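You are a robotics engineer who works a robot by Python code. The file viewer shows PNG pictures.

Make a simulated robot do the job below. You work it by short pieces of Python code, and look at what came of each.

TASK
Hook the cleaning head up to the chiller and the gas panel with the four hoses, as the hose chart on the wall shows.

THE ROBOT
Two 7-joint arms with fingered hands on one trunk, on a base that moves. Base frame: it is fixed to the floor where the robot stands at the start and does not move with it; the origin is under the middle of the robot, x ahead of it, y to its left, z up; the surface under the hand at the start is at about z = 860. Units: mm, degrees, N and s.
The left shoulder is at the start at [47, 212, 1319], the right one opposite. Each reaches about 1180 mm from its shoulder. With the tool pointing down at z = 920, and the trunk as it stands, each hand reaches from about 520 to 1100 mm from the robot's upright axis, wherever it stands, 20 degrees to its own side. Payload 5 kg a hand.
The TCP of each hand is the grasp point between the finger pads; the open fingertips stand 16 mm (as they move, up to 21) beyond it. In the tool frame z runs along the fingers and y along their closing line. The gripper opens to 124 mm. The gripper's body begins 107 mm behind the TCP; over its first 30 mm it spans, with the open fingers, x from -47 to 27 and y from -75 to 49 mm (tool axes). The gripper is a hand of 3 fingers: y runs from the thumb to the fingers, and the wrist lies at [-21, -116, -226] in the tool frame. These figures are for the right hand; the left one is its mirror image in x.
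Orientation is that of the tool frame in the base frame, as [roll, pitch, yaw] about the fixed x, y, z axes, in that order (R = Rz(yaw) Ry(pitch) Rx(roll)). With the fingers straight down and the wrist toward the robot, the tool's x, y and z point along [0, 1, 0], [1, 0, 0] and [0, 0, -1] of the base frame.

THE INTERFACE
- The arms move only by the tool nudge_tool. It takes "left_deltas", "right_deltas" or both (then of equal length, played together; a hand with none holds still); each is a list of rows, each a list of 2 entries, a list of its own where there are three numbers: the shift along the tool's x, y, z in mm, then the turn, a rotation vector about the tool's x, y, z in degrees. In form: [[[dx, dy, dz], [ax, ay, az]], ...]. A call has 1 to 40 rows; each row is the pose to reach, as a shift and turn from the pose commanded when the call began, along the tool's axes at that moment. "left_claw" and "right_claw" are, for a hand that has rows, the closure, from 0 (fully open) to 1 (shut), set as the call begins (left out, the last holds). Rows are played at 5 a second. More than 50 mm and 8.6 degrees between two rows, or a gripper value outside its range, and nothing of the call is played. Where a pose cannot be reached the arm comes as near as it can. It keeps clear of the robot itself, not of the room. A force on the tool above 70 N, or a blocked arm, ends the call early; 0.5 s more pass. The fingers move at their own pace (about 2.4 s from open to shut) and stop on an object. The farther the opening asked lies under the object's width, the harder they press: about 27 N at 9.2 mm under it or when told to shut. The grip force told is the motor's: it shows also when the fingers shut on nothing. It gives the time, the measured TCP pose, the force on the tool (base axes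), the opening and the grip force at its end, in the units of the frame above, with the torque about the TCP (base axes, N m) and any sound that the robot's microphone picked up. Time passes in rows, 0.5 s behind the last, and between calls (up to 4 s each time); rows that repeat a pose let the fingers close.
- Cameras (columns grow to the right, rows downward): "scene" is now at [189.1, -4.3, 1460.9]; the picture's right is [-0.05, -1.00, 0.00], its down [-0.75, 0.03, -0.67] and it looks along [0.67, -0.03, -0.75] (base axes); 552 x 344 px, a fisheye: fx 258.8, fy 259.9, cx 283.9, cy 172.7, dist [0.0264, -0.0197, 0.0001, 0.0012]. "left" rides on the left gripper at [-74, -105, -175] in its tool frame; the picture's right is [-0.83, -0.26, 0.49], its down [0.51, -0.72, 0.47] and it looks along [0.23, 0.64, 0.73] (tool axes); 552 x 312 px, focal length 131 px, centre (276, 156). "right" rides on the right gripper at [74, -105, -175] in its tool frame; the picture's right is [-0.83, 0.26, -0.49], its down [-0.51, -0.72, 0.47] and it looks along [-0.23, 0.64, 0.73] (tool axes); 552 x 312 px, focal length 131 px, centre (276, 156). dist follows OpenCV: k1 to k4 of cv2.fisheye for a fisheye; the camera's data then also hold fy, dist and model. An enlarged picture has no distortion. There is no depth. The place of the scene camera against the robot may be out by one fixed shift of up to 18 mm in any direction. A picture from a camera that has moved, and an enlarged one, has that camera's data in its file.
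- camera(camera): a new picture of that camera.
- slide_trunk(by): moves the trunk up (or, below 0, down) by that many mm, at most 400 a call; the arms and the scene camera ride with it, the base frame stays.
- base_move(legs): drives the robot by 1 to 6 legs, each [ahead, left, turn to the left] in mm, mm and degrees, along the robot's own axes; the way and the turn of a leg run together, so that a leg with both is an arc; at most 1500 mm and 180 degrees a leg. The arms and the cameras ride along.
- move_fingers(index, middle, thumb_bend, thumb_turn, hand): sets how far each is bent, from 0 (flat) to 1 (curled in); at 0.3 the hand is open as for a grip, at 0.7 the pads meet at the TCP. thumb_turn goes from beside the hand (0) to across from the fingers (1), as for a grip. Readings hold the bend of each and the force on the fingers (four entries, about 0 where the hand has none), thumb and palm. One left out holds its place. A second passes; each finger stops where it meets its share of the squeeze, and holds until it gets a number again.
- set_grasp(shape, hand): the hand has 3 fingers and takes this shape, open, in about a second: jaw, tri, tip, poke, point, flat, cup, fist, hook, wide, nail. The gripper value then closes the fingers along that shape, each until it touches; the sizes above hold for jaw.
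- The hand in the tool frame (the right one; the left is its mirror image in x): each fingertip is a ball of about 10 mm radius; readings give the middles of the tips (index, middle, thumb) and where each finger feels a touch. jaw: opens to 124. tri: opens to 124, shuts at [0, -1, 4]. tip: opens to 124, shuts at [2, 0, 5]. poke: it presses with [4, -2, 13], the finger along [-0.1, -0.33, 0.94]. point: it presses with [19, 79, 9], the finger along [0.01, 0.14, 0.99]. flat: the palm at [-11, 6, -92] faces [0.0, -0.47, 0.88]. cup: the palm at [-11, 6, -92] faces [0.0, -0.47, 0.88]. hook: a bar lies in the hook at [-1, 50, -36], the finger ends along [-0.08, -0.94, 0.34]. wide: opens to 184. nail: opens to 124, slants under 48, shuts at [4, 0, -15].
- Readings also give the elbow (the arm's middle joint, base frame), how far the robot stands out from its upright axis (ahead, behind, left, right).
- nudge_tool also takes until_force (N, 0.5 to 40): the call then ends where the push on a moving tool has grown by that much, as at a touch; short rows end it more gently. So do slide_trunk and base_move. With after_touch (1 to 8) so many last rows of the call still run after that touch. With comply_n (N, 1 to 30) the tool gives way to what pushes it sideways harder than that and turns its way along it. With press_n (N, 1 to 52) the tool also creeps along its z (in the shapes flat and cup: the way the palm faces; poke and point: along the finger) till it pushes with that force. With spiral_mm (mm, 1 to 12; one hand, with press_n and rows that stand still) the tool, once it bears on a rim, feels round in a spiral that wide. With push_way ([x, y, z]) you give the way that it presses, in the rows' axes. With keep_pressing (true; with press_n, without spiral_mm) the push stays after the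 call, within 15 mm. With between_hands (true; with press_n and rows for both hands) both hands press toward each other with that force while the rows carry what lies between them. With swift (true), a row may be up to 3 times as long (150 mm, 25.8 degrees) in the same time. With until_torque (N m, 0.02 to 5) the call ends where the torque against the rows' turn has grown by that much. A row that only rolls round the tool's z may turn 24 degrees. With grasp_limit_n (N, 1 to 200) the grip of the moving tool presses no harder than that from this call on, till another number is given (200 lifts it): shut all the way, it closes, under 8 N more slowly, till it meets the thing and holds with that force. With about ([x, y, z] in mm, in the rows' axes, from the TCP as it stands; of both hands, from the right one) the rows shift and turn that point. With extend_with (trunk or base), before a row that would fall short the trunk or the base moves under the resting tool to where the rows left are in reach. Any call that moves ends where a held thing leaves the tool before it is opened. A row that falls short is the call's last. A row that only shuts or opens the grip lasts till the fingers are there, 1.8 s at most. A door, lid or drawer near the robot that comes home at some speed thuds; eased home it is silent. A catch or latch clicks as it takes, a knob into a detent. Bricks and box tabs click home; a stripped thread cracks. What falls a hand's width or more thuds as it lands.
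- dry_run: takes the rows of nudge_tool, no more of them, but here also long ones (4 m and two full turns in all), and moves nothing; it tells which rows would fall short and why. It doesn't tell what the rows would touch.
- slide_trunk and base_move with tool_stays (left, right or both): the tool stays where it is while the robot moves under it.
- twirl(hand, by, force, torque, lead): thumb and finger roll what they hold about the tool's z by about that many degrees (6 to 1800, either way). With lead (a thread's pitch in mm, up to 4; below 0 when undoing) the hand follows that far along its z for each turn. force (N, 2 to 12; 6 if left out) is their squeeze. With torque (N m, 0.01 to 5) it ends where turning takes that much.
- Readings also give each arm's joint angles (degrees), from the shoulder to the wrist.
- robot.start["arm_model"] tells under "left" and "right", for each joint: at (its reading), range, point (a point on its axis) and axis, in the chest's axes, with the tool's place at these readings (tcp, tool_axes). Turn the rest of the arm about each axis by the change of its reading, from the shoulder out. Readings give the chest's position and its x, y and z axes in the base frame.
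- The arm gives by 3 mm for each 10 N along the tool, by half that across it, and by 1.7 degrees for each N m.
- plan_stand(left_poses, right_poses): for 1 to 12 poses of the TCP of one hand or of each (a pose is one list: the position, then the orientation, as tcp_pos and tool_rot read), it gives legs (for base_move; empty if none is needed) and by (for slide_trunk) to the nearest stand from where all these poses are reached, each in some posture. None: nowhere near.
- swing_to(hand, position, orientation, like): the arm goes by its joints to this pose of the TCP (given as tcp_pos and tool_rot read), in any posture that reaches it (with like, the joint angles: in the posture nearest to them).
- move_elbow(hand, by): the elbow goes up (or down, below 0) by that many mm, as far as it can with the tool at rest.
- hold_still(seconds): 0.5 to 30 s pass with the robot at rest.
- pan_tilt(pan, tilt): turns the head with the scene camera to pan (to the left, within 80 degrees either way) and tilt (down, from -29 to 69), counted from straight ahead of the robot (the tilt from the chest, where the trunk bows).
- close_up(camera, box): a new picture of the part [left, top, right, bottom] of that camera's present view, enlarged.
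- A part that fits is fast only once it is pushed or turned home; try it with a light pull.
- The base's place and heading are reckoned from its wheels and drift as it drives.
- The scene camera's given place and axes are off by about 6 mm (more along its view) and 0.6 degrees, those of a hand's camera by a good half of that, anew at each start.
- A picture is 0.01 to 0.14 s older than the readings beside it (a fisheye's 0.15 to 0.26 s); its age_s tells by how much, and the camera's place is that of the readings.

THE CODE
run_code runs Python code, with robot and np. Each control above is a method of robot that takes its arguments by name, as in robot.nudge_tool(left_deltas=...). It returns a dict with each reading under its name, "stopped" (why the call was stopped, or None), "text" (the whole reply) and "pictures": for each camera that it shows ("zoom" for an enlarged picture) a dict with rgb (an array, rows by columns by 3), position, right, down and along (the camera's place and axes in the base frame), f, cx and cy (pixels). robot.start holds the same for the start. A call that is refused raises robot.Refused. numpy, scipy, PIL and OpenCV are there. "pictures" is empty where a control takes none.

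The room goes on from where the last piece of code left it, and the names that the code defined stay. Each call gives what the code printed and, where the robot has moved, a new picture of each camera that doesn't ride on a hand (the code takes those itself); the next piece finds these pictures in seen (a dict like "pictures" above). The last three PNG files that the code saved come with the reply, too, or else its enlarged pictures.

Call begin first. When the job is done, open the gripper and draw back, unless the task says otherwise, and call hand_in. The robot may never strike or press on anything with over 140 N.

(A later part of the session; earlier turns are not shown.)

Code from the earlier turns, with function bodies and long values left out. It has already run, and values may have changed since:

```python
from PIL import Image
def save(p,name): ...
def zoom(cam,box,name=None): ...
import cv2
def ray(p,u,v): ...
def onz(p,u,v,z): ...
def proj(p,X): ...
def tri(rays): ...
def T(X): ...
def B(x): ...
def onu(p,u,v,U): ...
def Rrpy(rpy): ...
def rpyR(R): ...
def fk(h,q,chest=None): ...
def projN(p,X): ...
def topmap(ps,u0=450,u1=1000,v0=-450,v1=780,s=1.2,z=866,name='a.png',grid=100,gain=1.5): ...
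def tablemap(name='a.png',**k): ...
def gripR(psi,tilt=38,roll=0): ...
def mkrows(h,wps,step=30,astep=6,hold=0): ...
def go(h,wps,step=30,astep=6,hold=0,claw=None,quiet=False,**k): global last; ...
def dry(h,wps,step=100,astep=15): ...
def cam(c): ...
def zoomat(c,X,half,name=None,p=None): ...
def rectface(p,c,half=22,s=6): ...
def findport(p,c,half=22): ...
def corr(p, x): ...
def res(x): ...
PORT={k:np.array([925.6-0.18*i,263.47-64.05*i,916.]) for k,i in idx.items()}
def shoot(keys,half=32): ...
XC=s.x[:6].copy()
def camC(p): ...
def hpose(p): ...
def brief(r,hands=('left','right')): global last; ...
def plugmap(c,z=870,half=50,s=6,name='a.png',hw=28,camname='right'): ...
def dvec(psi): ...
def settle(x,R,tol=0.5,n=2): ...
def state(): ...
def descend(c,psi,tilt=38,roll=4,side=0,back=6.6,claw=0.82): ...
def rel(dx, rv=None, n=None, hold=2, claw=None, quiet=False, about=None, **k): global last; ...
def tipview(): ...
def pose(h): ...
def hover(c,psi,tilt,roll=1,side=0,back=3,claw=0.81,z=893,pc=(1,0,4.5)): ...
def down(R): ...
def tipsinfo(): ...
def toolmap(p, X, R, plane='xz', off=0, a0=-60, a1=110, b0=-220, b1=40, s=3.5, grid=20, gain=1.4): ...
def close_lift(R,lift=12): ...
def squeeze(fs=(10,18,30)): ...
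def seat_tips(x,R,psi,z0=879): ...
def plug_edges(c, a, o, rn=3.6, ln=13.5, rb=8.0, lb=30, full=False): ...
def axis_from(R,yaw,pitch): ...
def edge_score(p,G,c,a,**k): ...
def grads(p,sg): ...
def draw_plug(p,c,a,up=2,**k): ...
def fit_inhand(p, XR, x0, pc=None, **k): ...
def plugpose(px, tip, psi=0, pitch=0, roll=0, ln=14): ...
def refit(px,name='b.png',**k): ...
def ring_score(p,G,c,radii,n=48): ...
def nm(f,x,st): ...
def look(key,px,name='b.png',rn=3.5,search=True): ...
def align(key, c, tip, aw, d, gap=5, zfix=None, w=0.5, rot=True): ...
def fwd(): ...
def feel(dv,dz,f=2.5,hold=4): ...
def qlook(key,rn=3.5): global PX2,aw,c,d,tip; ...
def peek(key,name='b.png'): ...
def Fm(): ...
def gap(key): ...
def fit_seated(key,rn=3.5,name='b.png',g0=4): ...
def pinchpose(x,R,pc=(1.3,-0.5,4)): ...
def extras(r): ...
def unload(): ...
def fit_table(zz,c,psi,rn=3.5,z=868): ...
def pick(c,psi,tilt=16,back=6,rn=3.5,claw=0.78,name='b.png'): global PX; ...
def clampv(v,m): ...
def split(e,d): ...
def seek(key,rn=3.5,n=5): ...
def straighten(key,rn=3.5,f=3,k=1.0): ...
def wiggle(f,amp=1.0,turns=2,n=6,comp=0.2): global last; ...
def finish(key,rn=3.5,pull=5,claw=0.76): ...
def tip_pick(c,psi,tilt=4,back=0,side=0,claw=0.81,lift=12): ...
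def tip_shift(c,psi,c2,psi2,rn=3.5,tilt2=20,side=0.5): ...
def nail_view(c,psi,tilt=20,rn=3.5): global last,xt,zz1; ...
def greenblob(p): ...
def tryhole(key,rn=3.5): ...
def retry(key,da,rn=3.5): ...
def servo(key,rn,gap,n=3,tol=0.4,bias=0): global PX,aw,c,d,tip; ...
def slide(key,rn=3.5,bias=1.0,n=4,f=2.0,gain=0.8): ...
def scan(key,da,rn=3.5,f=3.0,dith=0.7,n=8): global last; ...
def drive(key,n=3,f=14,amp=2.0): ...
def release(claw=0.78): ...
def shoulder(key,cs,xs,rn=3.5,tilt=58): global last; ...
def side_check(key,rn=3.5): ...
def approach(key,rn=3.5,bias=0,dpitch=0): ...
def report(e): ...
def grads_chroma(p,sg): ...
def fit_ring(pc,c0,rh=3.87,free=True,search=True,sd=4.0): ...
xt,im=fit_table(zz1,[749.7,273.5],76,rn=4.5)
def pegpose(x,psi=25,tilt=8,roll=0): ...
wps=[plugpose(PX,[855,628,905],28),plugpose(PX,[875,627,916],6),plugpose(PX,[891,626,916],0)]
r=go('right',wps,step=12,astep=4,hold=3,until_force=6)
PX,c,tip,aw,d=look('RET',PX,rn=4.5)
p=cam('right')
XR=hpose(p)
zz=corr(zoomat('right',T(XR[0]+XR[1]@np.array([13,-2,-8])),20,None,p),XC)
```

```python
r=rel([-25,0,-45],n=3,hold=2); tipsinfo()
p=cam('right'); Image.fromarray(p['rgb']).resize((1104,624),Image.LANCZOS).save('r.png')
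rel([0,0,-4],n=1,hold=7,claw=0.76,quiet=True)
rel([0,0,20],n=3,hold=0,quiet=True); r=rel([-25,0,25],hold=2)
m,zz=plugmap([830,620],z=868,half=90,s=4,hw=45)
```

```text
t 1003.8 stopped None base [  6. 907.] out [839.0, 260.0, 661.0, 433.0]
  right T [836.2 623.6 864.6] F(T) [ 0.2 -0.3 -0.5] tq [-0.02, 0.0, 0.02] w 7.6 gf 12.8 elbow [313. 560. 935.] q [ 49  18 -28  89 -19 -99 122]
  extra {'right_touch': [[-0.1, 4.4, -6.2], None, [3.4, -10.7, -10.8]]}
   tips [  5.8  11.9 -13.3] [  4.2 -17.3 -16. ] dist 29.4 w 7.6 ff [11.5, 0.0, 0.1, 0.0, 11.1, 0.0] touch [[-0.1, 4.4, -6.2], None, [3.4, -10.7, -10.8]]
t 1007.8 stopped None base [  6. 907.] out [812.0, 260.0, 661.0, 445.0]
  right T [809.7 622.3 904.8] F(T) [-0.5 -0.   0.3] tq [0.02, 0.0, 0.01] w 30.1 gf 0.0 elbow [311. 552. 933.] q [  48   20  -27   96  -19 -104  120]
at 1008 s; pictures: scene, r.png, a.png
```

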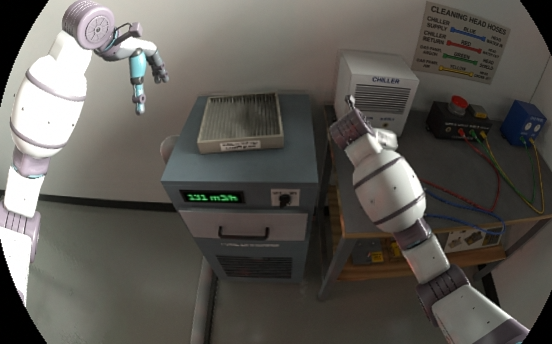

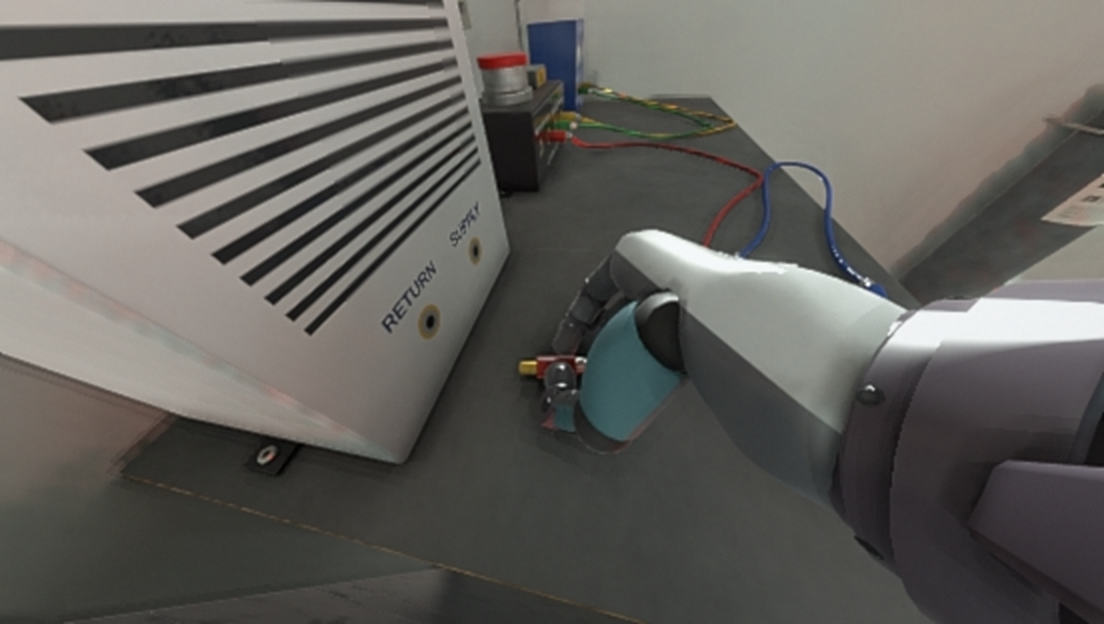

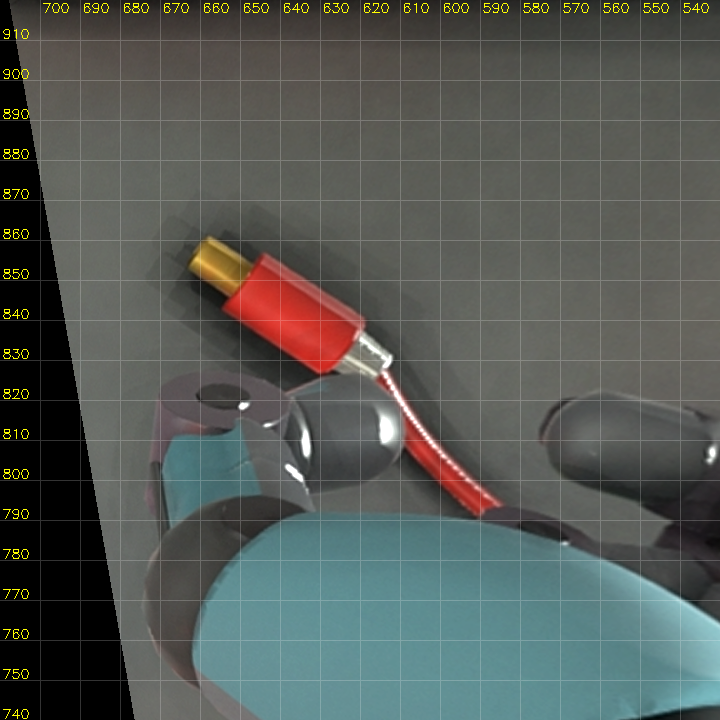

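```python
rel([-10,-10,15],hold=0,quiet=True)
last=robot.move_elbow(hand='right',by=40)
nail_view(np.array([841,636.]),54,tilt=24,rn=4.5); print(xt); state()
zz=zoomat('scene',[860,590,920],40); Image.fromarray(cv2.resize(np.clip(zz['rgb']*1.6,0,255).astype(np.uint8),None,fx=2,fy=2,interpolation=cv2.INTER_CUBIC)).save('b.png')
```

```text
t 1013.4 stopped None base [  6. 907.] out [863.0, 260.0, 661.0, 640.0]
  right T [817.3 603.  899.8] F(T) [ 0.  -0.1  0. ] tq [-0.01, -0.01, -0.01] w 28.3 gf 0.0 elbow [ 277.  365. 1048.] q [ 53  46 -39 100  25 -69  85]
on table [842.4 636.4  56.7] 5.13
[842.41 636.4   56.7 ]
TCP [816.8 602.4 899.9] tips [array([834.2, 585.8, 915.4]), array([791.7, 578.3, 946.9]), array([795.4, 614.9, 916.6])] ff [0.0, 0.1, 0.0, 0.0, 0.0, 0.1] touch None
at 1013 s; pictures: scene, a.png, b.png
```

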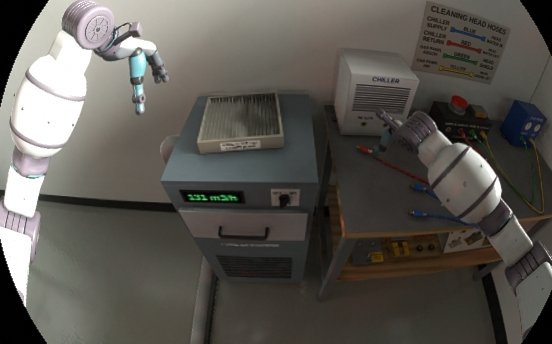

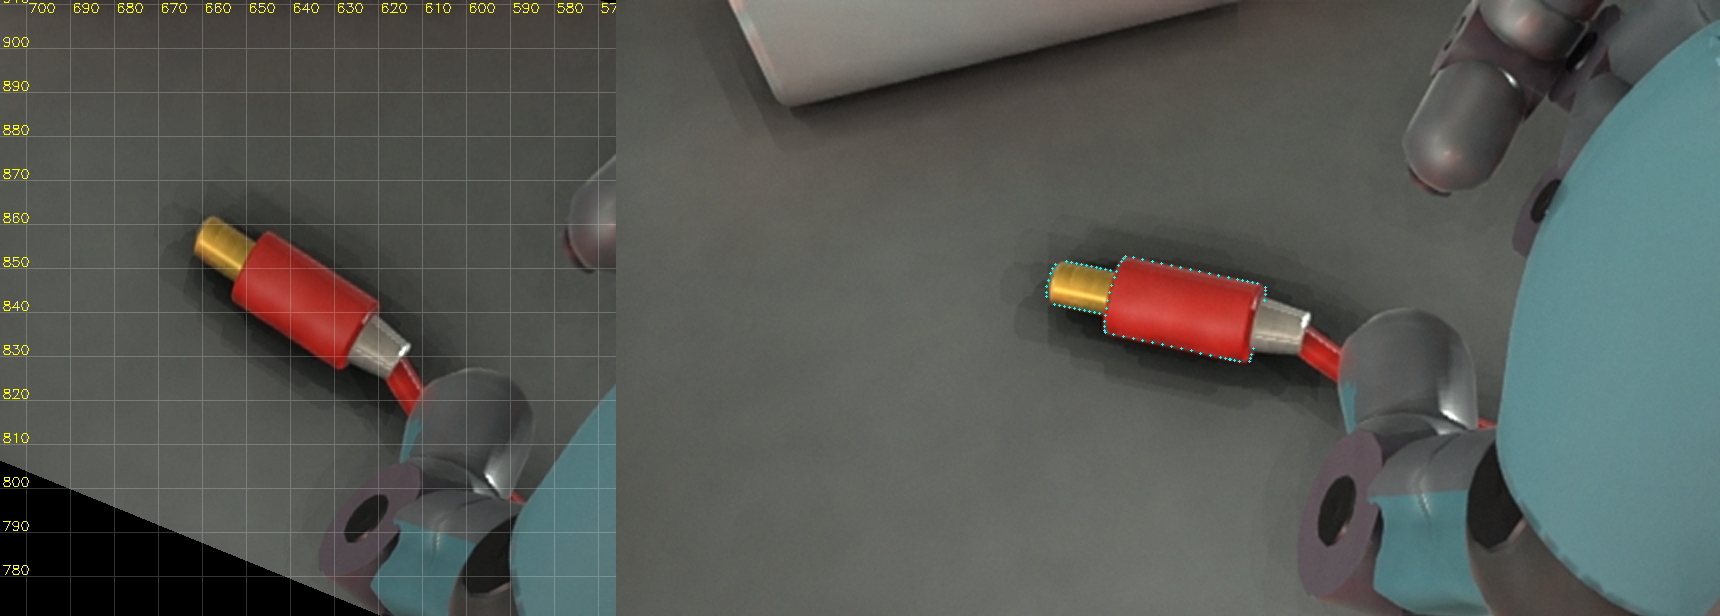

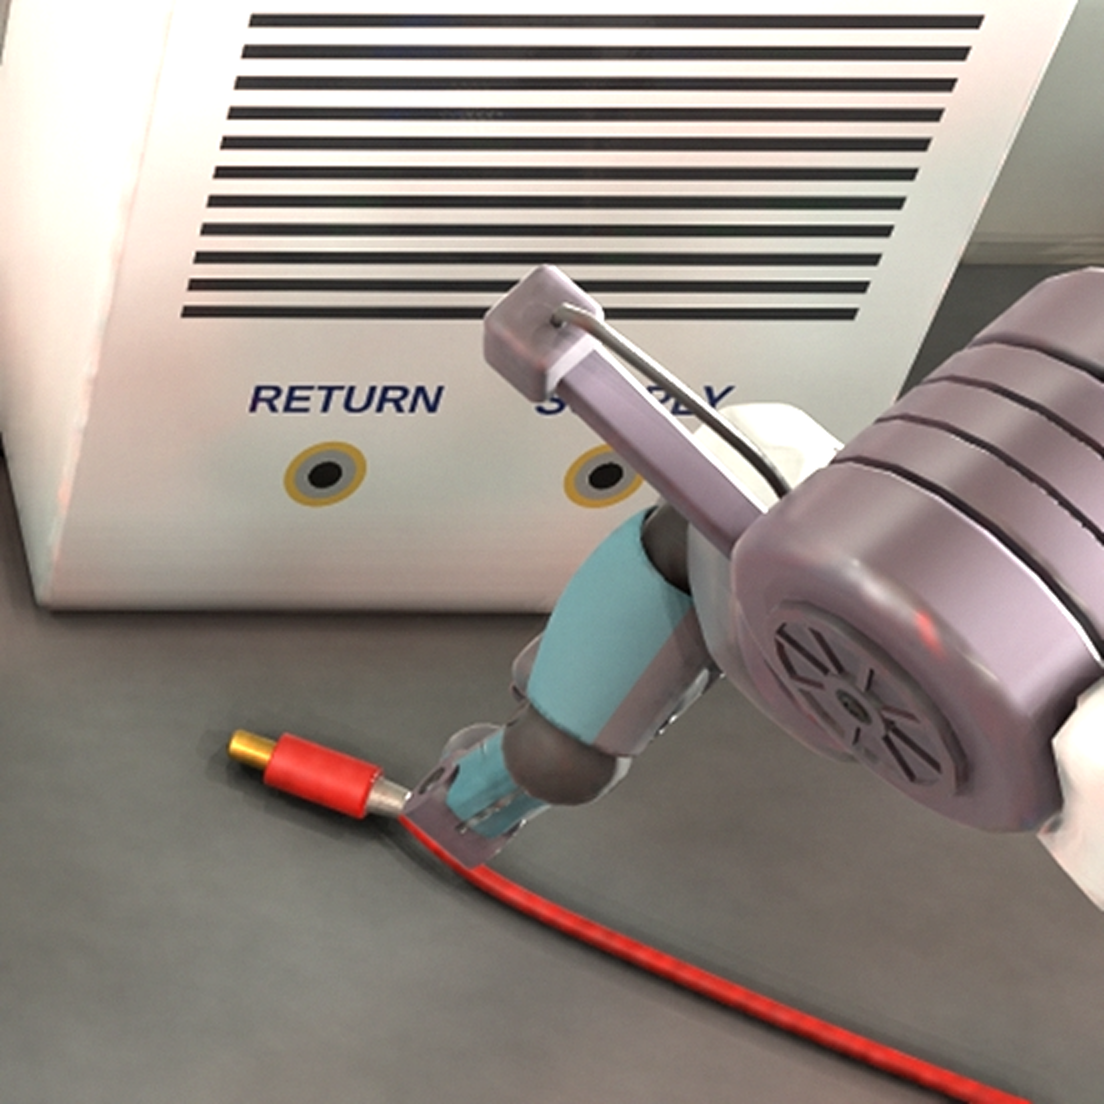

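```python
PORT['RET']=np.array([925.4,630.1,915.3]); PORT['SUP']=np.array([925.,546.5,915.1])
pick(xt[:2],xt[2],tilt=23,back=6.5,rn=4.5,name='a.png')
brief(last,('right',))
if last.get('right_touch') and last['right_gripper_force']>8 and 20<PX[0]<28:
    wps=[plugpose(PX,[858,645,897],36),plugpose(PX,[875,633,914],10),plugpose(PX,[893,630,916],0)]
    r=go('right',wps,step=12,astep=5,hold=3,until_force=6); tipsinfo()
    PX,c,tip,aw,d=look('RET',PX,rn=4.5)
    print('cam',T(cam('right')['position']).round())
```

```text
at [841.1 633.3 873.9] err [ 0.9  0.3 -1.1]
  seat [841.1 630.3 853.7] [1.1, 0.0, 0.0, 0.0, 3.3, 0.0] [[-1.7, 16.3, -6.5], None, [-2.9, -19.3, -6.3]]
   tips [  6.   11.6 -14.1] [  2.6 -19.  -17.6] dist 31.0 w 9.9 ff [3.7, 0.0, 0.0, 0.0, 6.5, 0.0] touch [[5.3, 5.7, -14.1], None, [0.3, -10.7, -10.9]]
12 12.2   tips [  5.8  13.  -15.2] [  2.6 -19.  -17.6] dist 32.2 w 9.4 ff [10.1, 0.0, 0.0, 0.0, 13.0, 0.0] touch [[5.8, 5.1, -14.3], None, [1.6, -11.8, -13.2]]
30 26.6   tips [  6.   10.6 -15.7] [  2.3 -18.  -17.1] dist 28.9 w 6.9 ff [25.0, 0.0, 0.0, 0.0, 28.6, 0.1] touch [[4.3, 5.5, -14.4], None, [0.7, -10.3, -12.5]]
12.4   tips [  5.5  11.7 -14.4] [  3.1 -17.6 -16.5] dist 29.5 w 7.0 ff [13.4, 0.1, 0.1, 0.0, 12.6, 0.0] touch [[5.2, 4.8, -13.8], None, [3.6, -10.0, -13.9]]
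in hand [22.9 -3.6 -1.8 -4.3 28.3] 4.03
t 1023.2 stopped None base [  6. 907.] out [885.0, 260.0, 661.0, 610.0]
  right T [841.8 630.9 867. ] F(T) [-0.3 -0.3 -0.3] tq [-0.01, 0.01, 0.01] w 7.0 gf 12.4 elbow [ 303.  393. 1035.] q [ 55  42 -42  93  24 -66  82]
  extra {'right_touch': [[5.2, 4.8, -13.8], None, [3.6, -10.0, -13.9]]}
t 1026.9 stopped None base [  6. 907.] out [863.0, 260.0, 661.0, 475.0]
  right T [859.1 626.5 905. ] F(T) [-0.2 -0.5 -0.7] tq [0.02, 0.01, 0.06] w 7.0 gf 11.7 elbow [368. 527. 996.] q [  59   23  -37   86   -6 -105  124]
  extra {'right_touch': [[4.7, 5.1, -12.6], None, [3.9, -9.8, -14.0]]}
   tips [  5.5  11.7 -14.4] [  4.1 -17.7 -16.7] dist 29.5 w 7.0 ff [12.0, 0.0, 0.0, 0.0, 11.0, 0.0] touch [[4.7, 5.1, -12.6], None, [3.9, -9.8, -14.0]]
in hand [23.3 -2.7 -1.  -2.1 25.6] 5.09 | port [924.9 630.4 914. ] tip [893.  627.3 916.5] port-tip [32.   3.1 -2.5] psi,pitch [-1.6  2.8] view [ 0.34 -0.46 -0.82]
cam [ 847.  731. 1093.]
at 1027 s; pictures: scene, a.png, b.png
```

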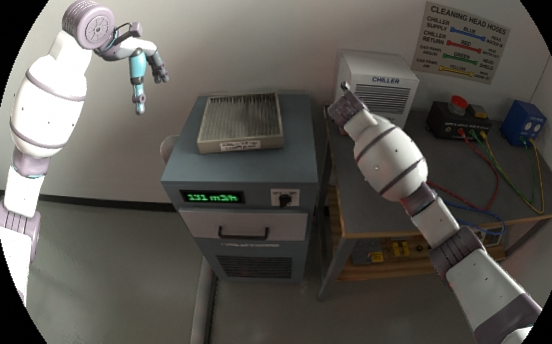

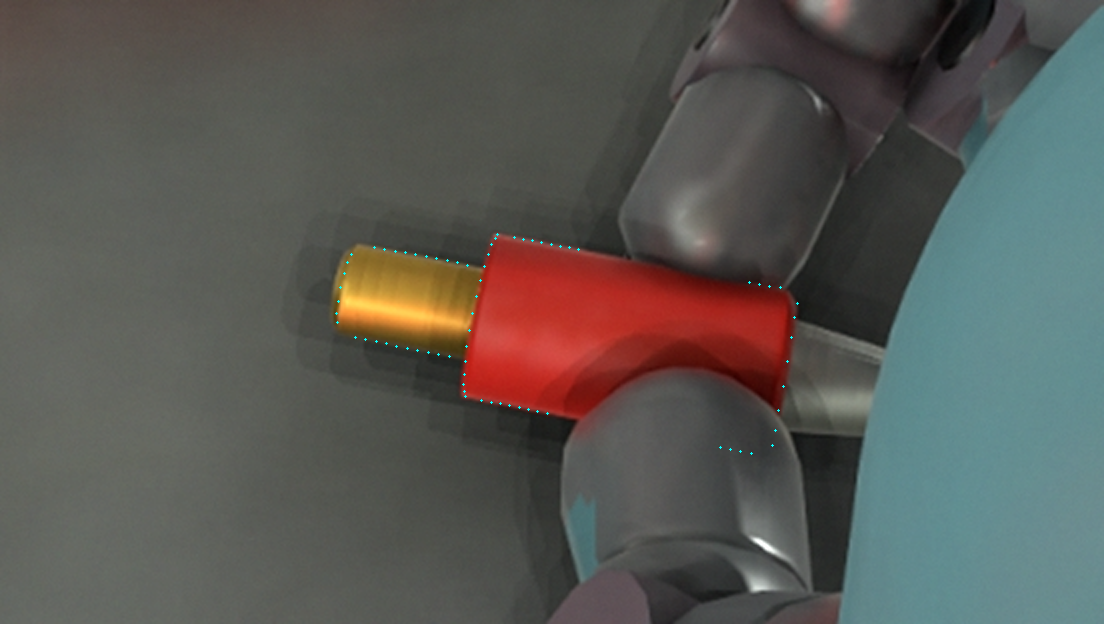

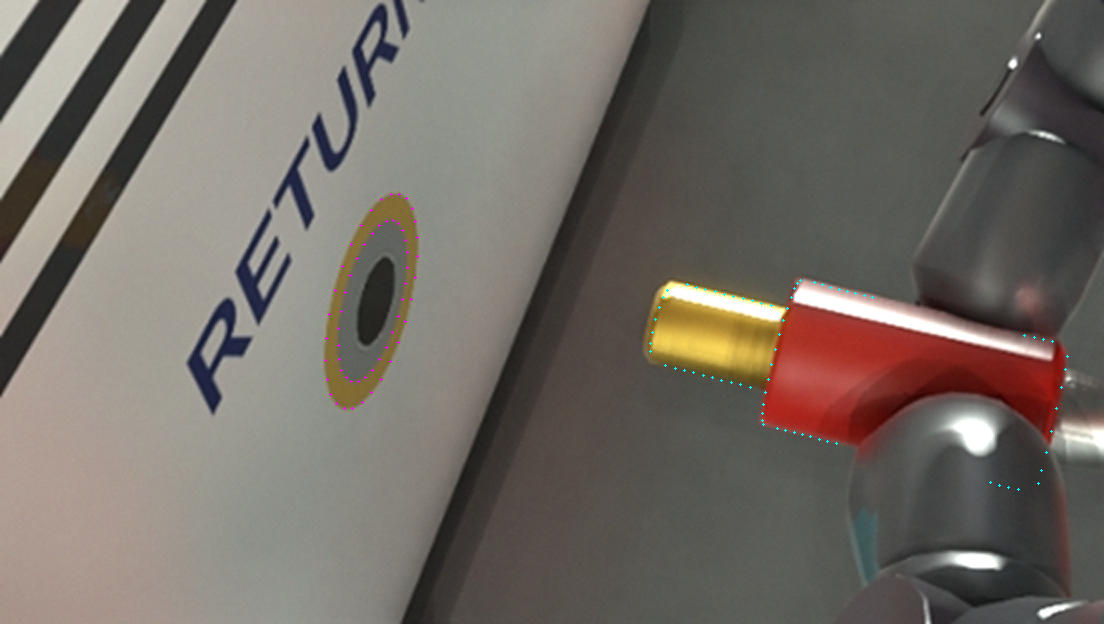

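```python
approach('RET',4.5,bias=2.0,dpitch=1.5)
e=tryhole('RET',4.5); print(e, split(e,d)[2:]); tipsinfo()
```

```text
in hand [23.  -2.7  0.1 -2.7 26.8] 5.12 | port [925.6 630.3 914.8] tip [917.7 630.9 912.3] port-tip [ 7.9 -0.7  2.4] psi,pitch [-0.6 -2.7] view [ 0.18 -0.49 -0.85]
in hand [23.1 -2.9 -0.2 -3.1 26.3] 5.04 | port [925.3 630.  915.2] tip [923.2 629.9 912.5] port-tip [2.1 0.1 2.7] psi,pitch [-0.1 -2.3] view [ 0.15 -0.49 -0.86]
in hand [22.9 -2.5  0.5 -2.6 23.2] 5.17 | port [924.6 630.5 914.4] tip [922.1 627.9 911.4] port-tip [2.4 2.6 3. ] psi,pitch [-0.6  0.8] view [ 0.16 -0.49 -0.86]
STOPPED stopped in row 8 (right hand): the held thing left the tool; the commanded pose is now the measured one
try: F [-2.5 -0.5 -0.1] TCP [891.5 628.5 903.9]
in hand [21.1 -7.   3.7 -8.7 31.5] 1.98 | port [925.6 630.4 913.5] tip [927.  635.7 906.8] port-tip [-1.4 -5.3  6.7] psi,pitch [ 4.4 -7.7] view [ 0.13 -0.5  -0.86]
[-1.44 -5.28  6.72] (np.float64(7.934435870064261), np.float64(-3.1829348625000518))
   tips [  6.7   6.9 -13.9] [  2.2 -10.3 -16.2] dist 17.9 w 0.0 ff [0.0, 0.1, 0.1, 0.0, 0.1, 0.0] touch None
at 1039 s; pictures: scene, b.png
```

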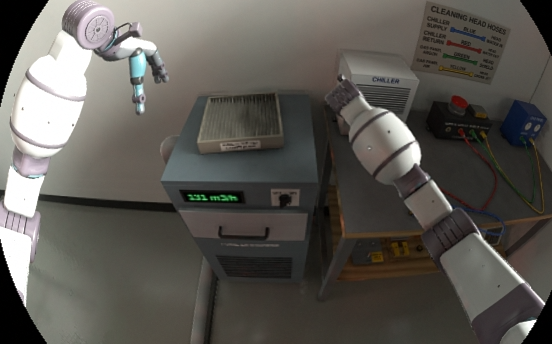

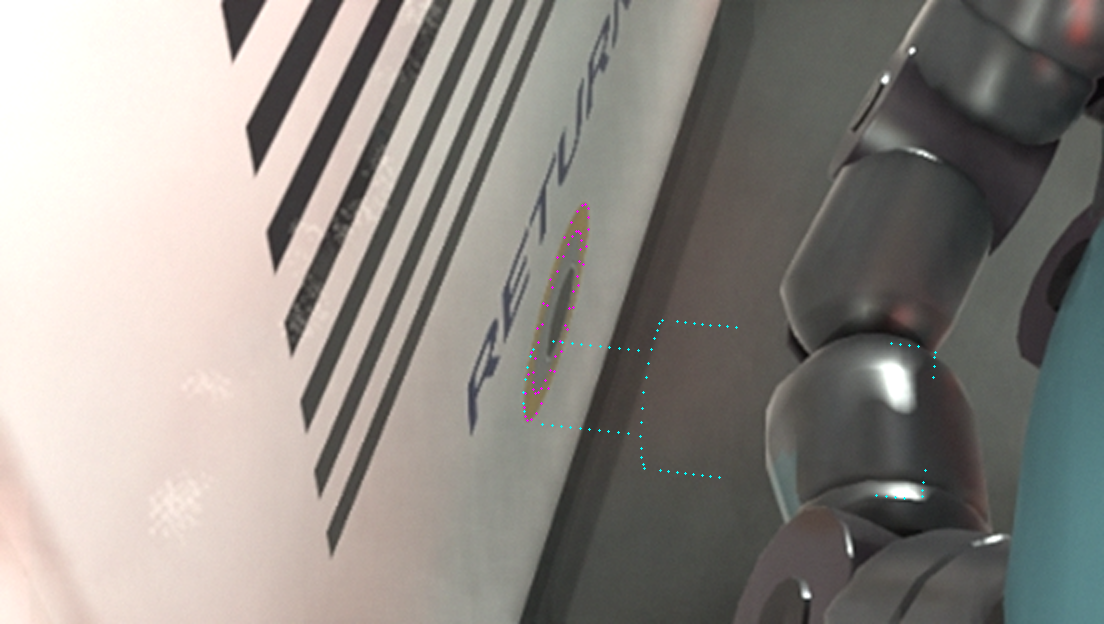

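```python
r=rel([-60,0,45],hold=2,claw=0.78,until_force=6)
p=cam('right'); Image.fromarray(p['rgb']).resize((1104,624),Image.LANCZOS).save('r.png')
m,zz=plugmap([850,650],z=868,half=90,s=4,hw=45)
```

```text
t 1042.7 stopped None base [  6. 907.] out [834.0, 260.0, 661.0, 485.0]
  right T [828.2 629.9 949.3] F(T) [-0.6 -0.   0. ] tq [-0.02, 0.0, -0.01] w 27.3 gf 0.1 elbow [ 376.  518. 1006.] q [  60   24  -36   92   -3 -114  119]
at 1043 s; pictures: scene, r.png, a.png
```

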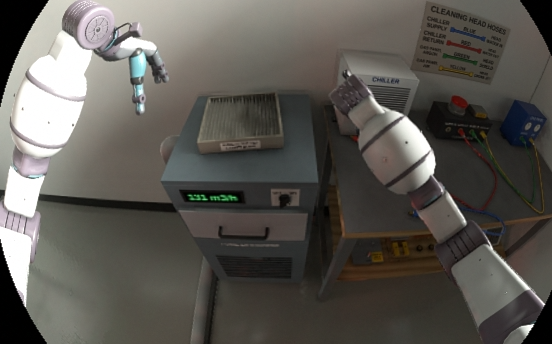

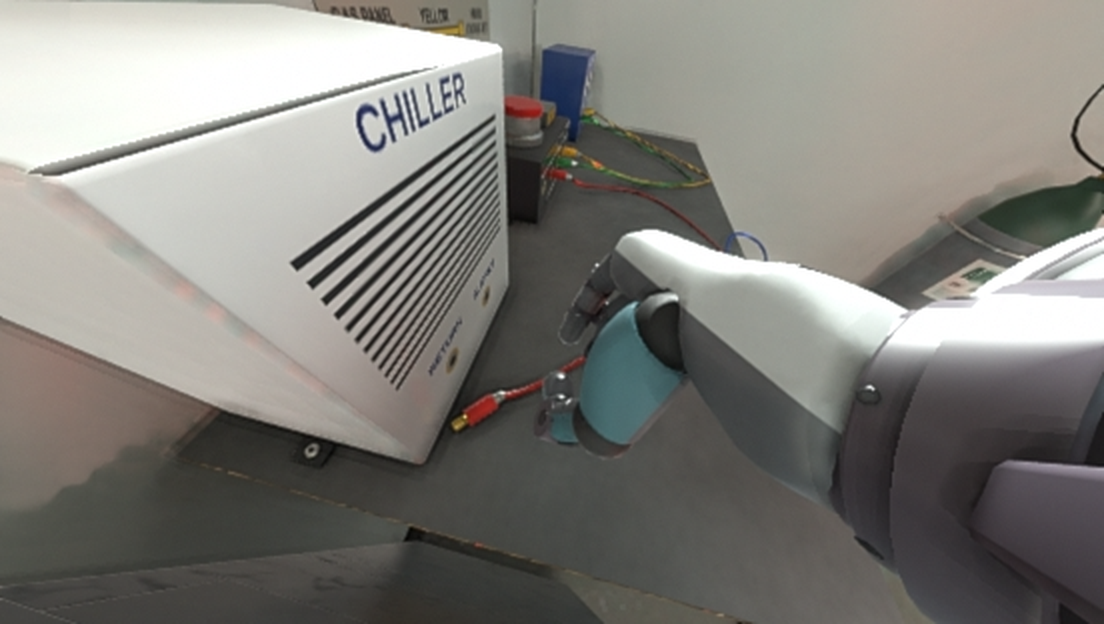

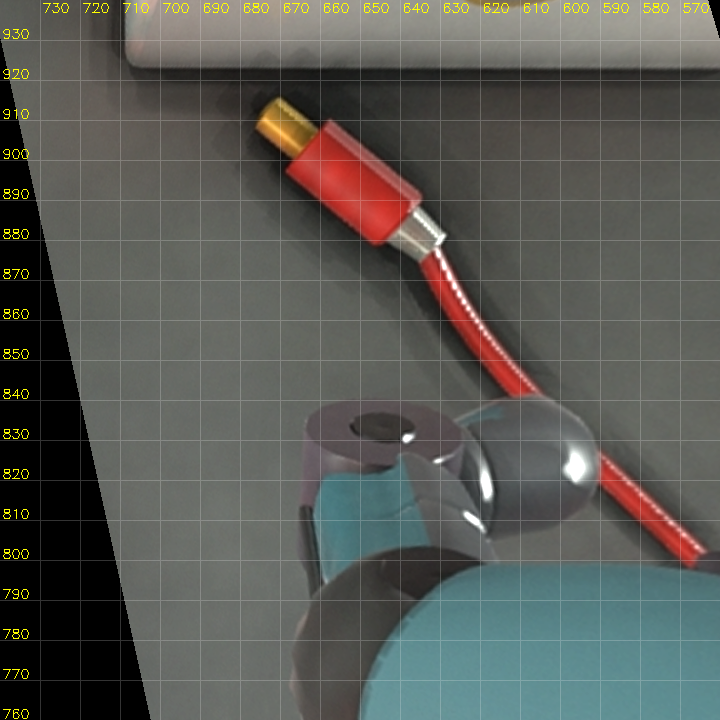

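```python
go('right',[(np.array([720,690,1010.]),gripR(15,24))],hold=1)
p=cam('right'); Image.fromarray(p['rgb']).resize((1104,624),Image.LANCZOS).save('r.png')
go('right',[(np.array([640,330,1060.]),gripR(60,24))],hold=1)
tablemap()
```

```text
t 1044.6 stopped None base [  6. 907.] out [801.0, 260.0, 661.0, 361.0]
  right T [ 722.9  690.5 1013.5] F(T) [ 0.2 -0.8  0.4] tq [-0.01, -0.01, -0.01] w 27.3 gf 0.1 elbow [296. 624. 912.] q [  45   10  -17  117  -23 -115   84]
t 1047.8 stopped None base [  6. 907.] out [801.0, 260.0, 662.0, 680.0]
  right T [ 640.3  331.  1056.7] F(T) [0.3 0.4 1. ] tq [0.01, -0.05, 0.02] w 27.3 gf 0.1 elbow [158. 383. 967.] q [ 30  39  29 109  45 -91  30]
at 1048 s; pictures: scene, r.png, a.png
```

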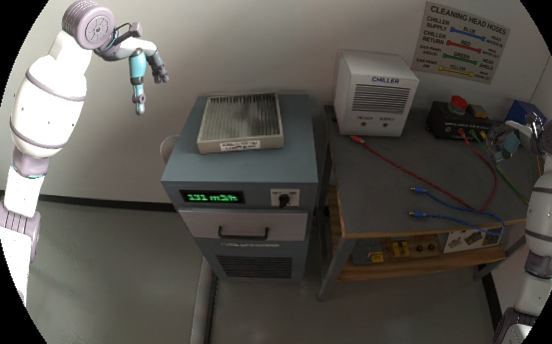

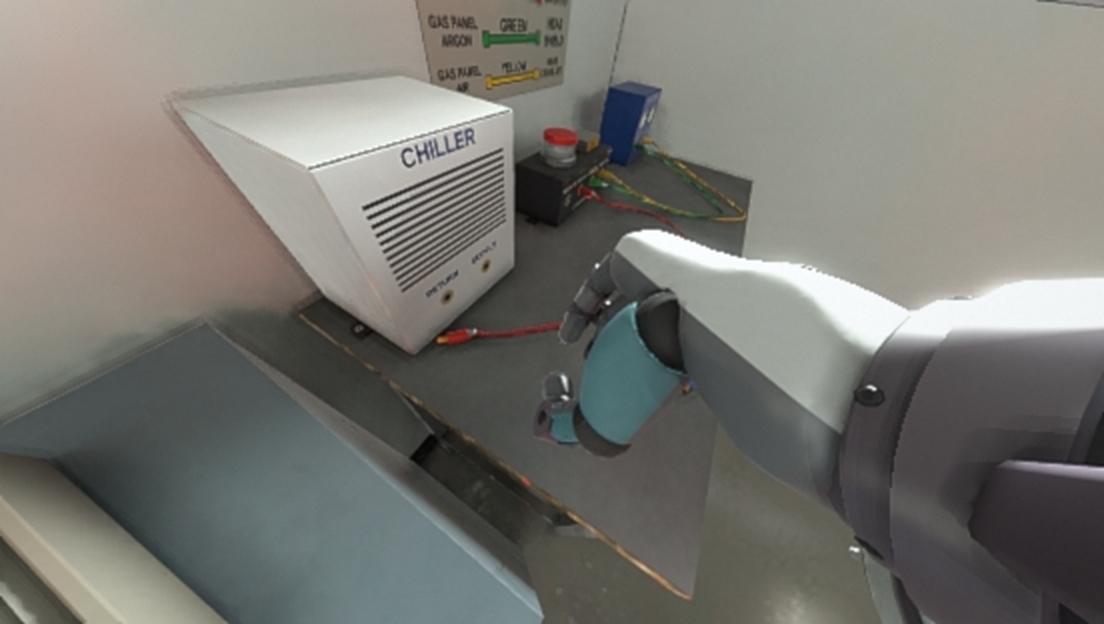

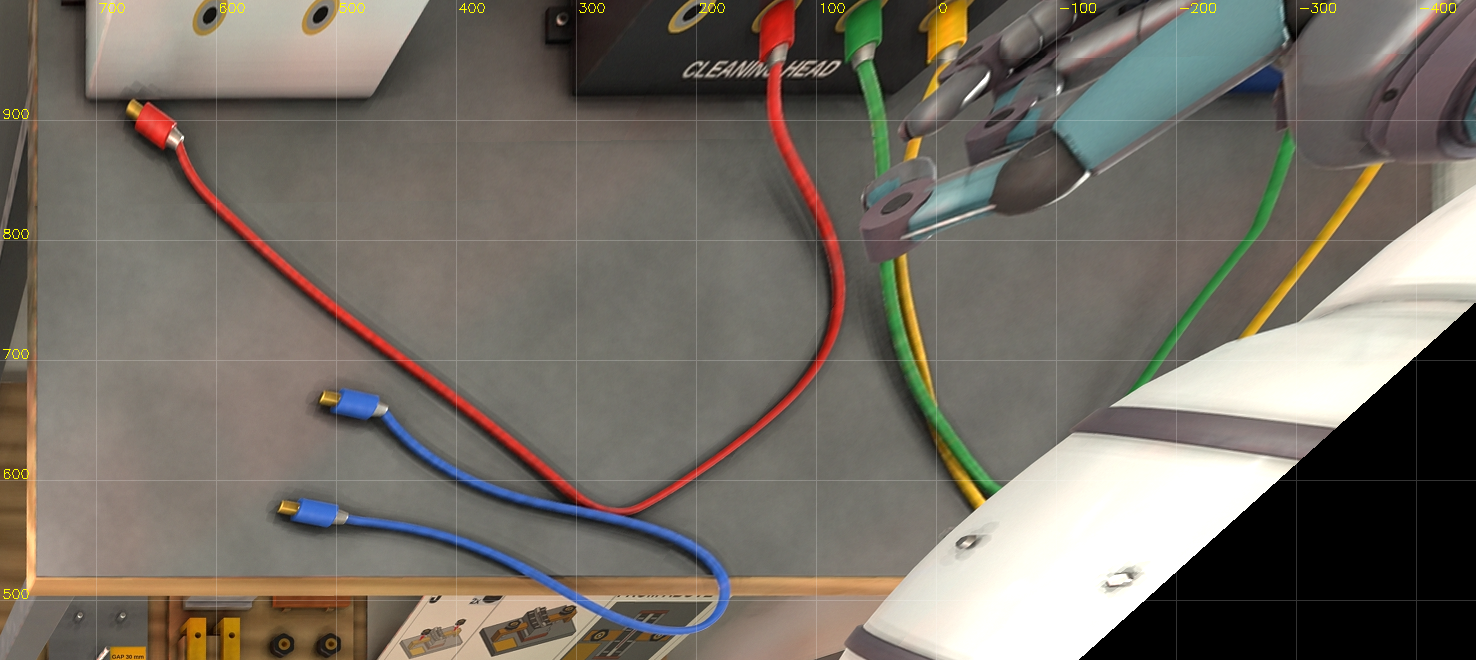

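```python
r=robot.base_move(legs=[[0,-320,0]]); last=r; brief(r,('right',))
dry('right',[(np.array([655,440,990.]),gripR(77,21)),(np.array([655,440,900.]),gripR(77,21)),(np.array([662,478,854.]),gripR(77,21)),(np.array([760,400,880.]),gripR(45,21)),(np.array([860,262,905.]),gripR(-3,23))])
go('right',[(np.array([655,430,990.]),gripR(77,21))],hold=1)
tablemap()
```

```text
t 1051.3 stopped None base [  7. 594.] out [801.0, 260.0, 662.0, 679.0]
  right T [ 641.9   17.2 1057.6] F(T) [ 0.5 -0.1  0.2] tq [-0.05, 0.04, 0.0] w 27.3 gf 0.0 elbow [161.  66. 970.] q [ 30  39  29 109  45 -91  30]
every row is in reach
right fingertips at the last pose, as now bent (base frame): [[886.0, -68.0, 918.0], [867.0, -30.0, 950.0], [903.0, -23.0, 919.0]]
t 1054.8 stopped None base [  7. 593.] out [801.0, 260.0, 661.0, 461.0]
  right T [652.7 428.2 986.7] F(T) [-0.4  0.1 -0.5] tq [0.01, -0.01, 0.0] w 27.3 gf 0.2 elbow [218. 211. 899.] q [ 35  21 -10 127  22 -94  44]
at 1055 s; pictures: scene, a.png
```

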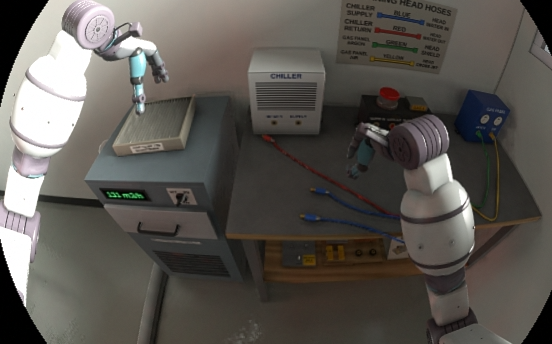

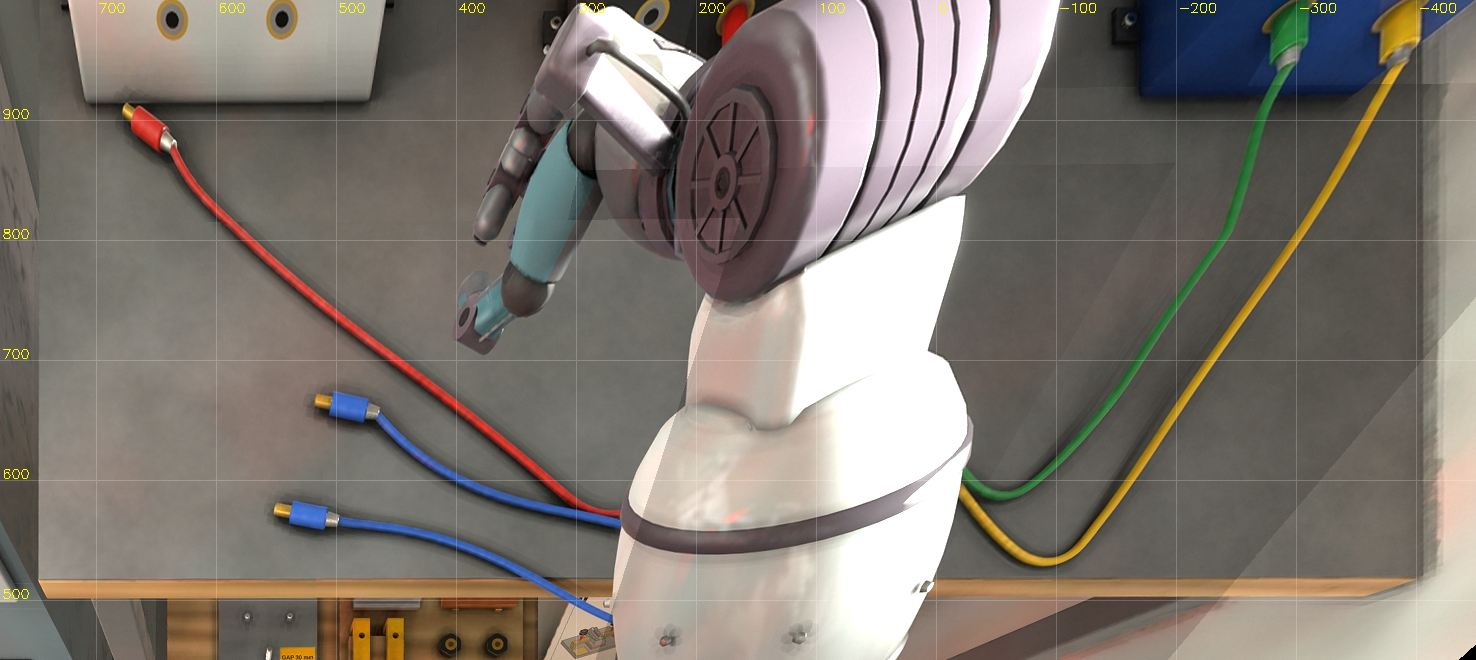

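```python
last=robot.move_elbow(hand='right',by=90); brief(last,('right',))
nail_view(np.array([660,488.]),80,tilt=19,rn=4.5); print(xt)
```

```text
t 1056.2 stopped None base [  7. 593.] out [801.0, 260.0, 661.0, 605.0]
  right T [653.  428.4 986.4] F(T) [0.5 0.7 0.7] tq [0.0, -0.04, 0.0] w 27.3 gf 0.0 elbow [238.  78. 988.] q [ 42  41 -26 127  31 -85  64]
t 1058.5 stopped None base [  7. 593.] out [801.0, 260.0, 661.0, 589.0]
  right T [654.9 446.3 901.4] F(T) [ 0.1 -0.1 -0.3] tq [-0.02, -0.01, -0.05] w 27.3 gf 0.0 elbow [214.  94. 961.] q [ 38  39 -30 122  24 -78  64]
on table [660.8 491.7  77.5] 5.33
[660.79 491.71  77.5 ]
at 1059 s; pictures: scene, a.png
```

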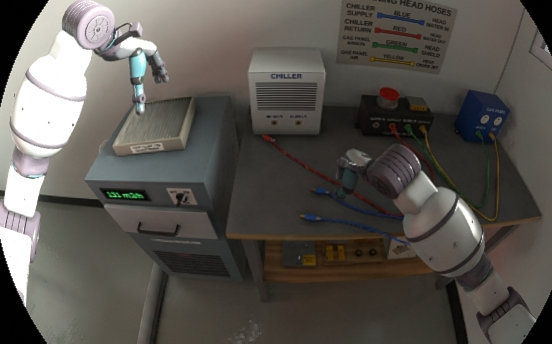

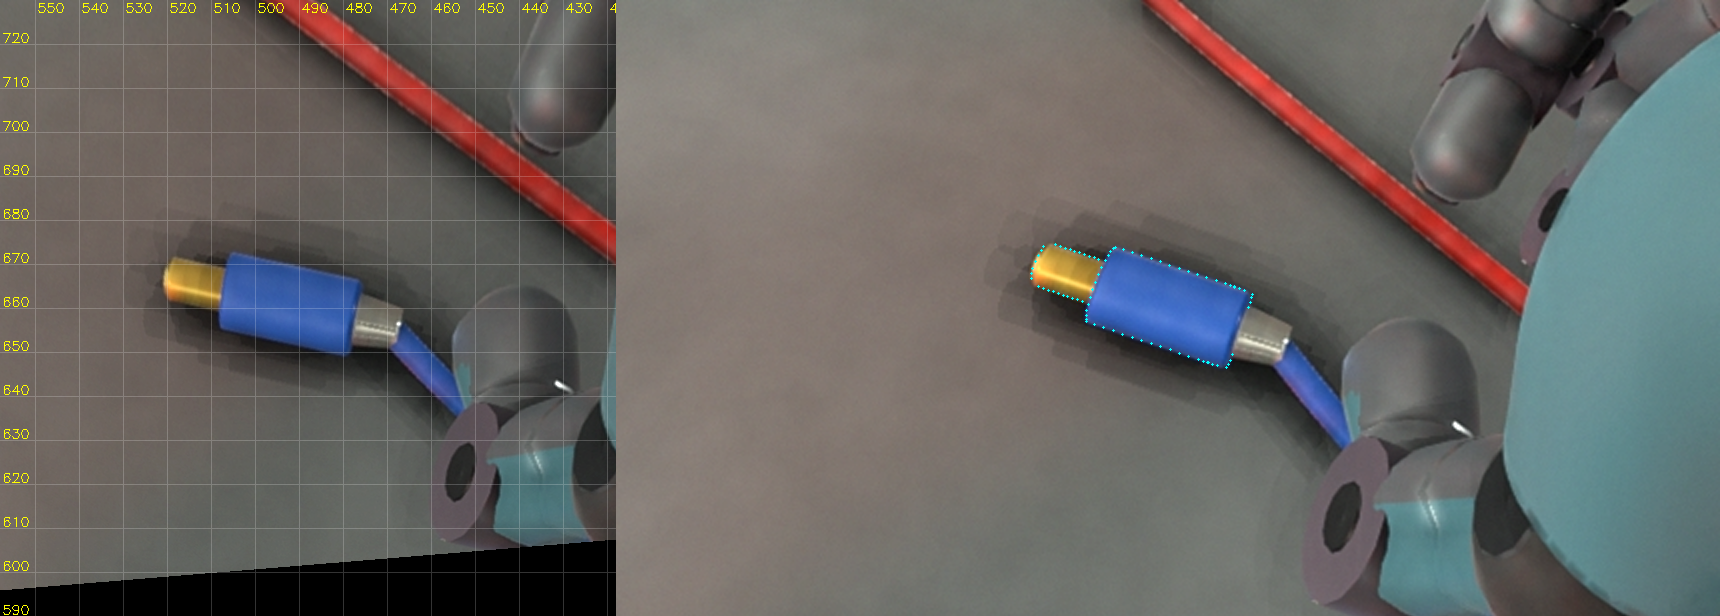

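```python
PORT['WI']=np.array([924.,266.,915.])
pick(xt[:2],xt[2],tilt=18,back=6,rn=4.5,name='a.png')
if last.get('right_touch') and last['right_gripper_force']>8 and 20<PX[0]<28:
    wps=[plugpose(PX,[700,505,895],68),plugpose(PX,[760,475,905],52),plugpose(PX,[825,400,912],33),plugpose(PX,[870,320,916],15),plugpose(PX,[893,266,916],0)]
    r=go('right',wps,step=18,astep=5,hold=3); tipsinfo()
    PX,c,tip,aw,d=look('WI',PX,rn=4.5)
```

```text
at [660.6 486.8 872.3] err [ 1.  -0.1 -2.7]
  seat [659.1 485.2 855.1] [1.8, 0.0, 0.0, 0.0, 2.1, 0.1] [[-2.1, 17.6, -5.6], None, [-2.0, -17.2, -6.3]]
   tips [  6.5  13.2 -14.5] [  3.2 -18.2 -17.2] dist 31.7 w 10.3 ff [3.6, 0.1, 0.0, 0.0, 6.0, 0.0] touch [[5.2, 6.4, -13.8], None, [1.2, -9.6, -11.4]]
12 12.3   tips [  6.8  11.8 -14.4] [  3.3 -17.4 -17.5] dist 29.6 w 8.8 ff [10.2, 0.1, 0.1, 0.0, 11.8, 0.0] touch [[5.2, 6.0, -14.5], None, [2.5, -10.2, -13.0]]
30 26.6   tips [  7.5  12.1 -14.9] [  3.5 -15.6 -17. ] dist 28.1 w 6.9 ff [25.2, 0.0, 0.0, 0.1, 26.6, 0.0] touch [[6.1, 5.9, -13.4], None, [2.6, -8.5, -13.8]]
12.1   tips [  5.9  12.8 -13.9] [  4.2 -17.8 -16.8] dist 30.8 w 6.9 ff [12.5, 0.0, 0.0, 0.0, 11.7, 0.0] touch [[4.4, 6.5, -12.7], None, [3.7, -9.3, -14.4]]
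in hand [24.2 -2.1 -4.7 -2.  18. ] 3.87
t 1073.0 stopped None base [  7. 593.] out [877.0, 260.0, 661.0, 424.0]
  right T [856.3 265.4 904.4] F(T) [-0.2 -0.3 -0.5] tq [0.01, -0.03, 0.01] w 7.6 gf 12.4 elbow [367. 254. 977.] q [  57   17  -22   82  -14 -106  104]
  extra {'right_touch': [[5.5, 6.1, -13.2], None, [3.6, -9.8, -14.1]]}
   tips [  5.9  12.8 -13.9] [  4.2 -17.8 -16.8] dist 30.8 w 7.6 ff [11.3, 0.0, 0.0, 0.0, 10.7, 0.0] touch [[5.5, 6.1, -13.2], None, [3.6, -9.8, -14.1]]
in hand [22.9 -0.9 -2.3 -0.4 22.6] 4.13 | port [923.5 268.6 914.2] tip [891.2 265.8 913.1] port-tip [32.3  2.8  1.1] psi,pitch [-1.6 -4.4] view [ 0.21 -0.48 -0.85]
at 1073 s; pictures: scene, a.png, b.png
```

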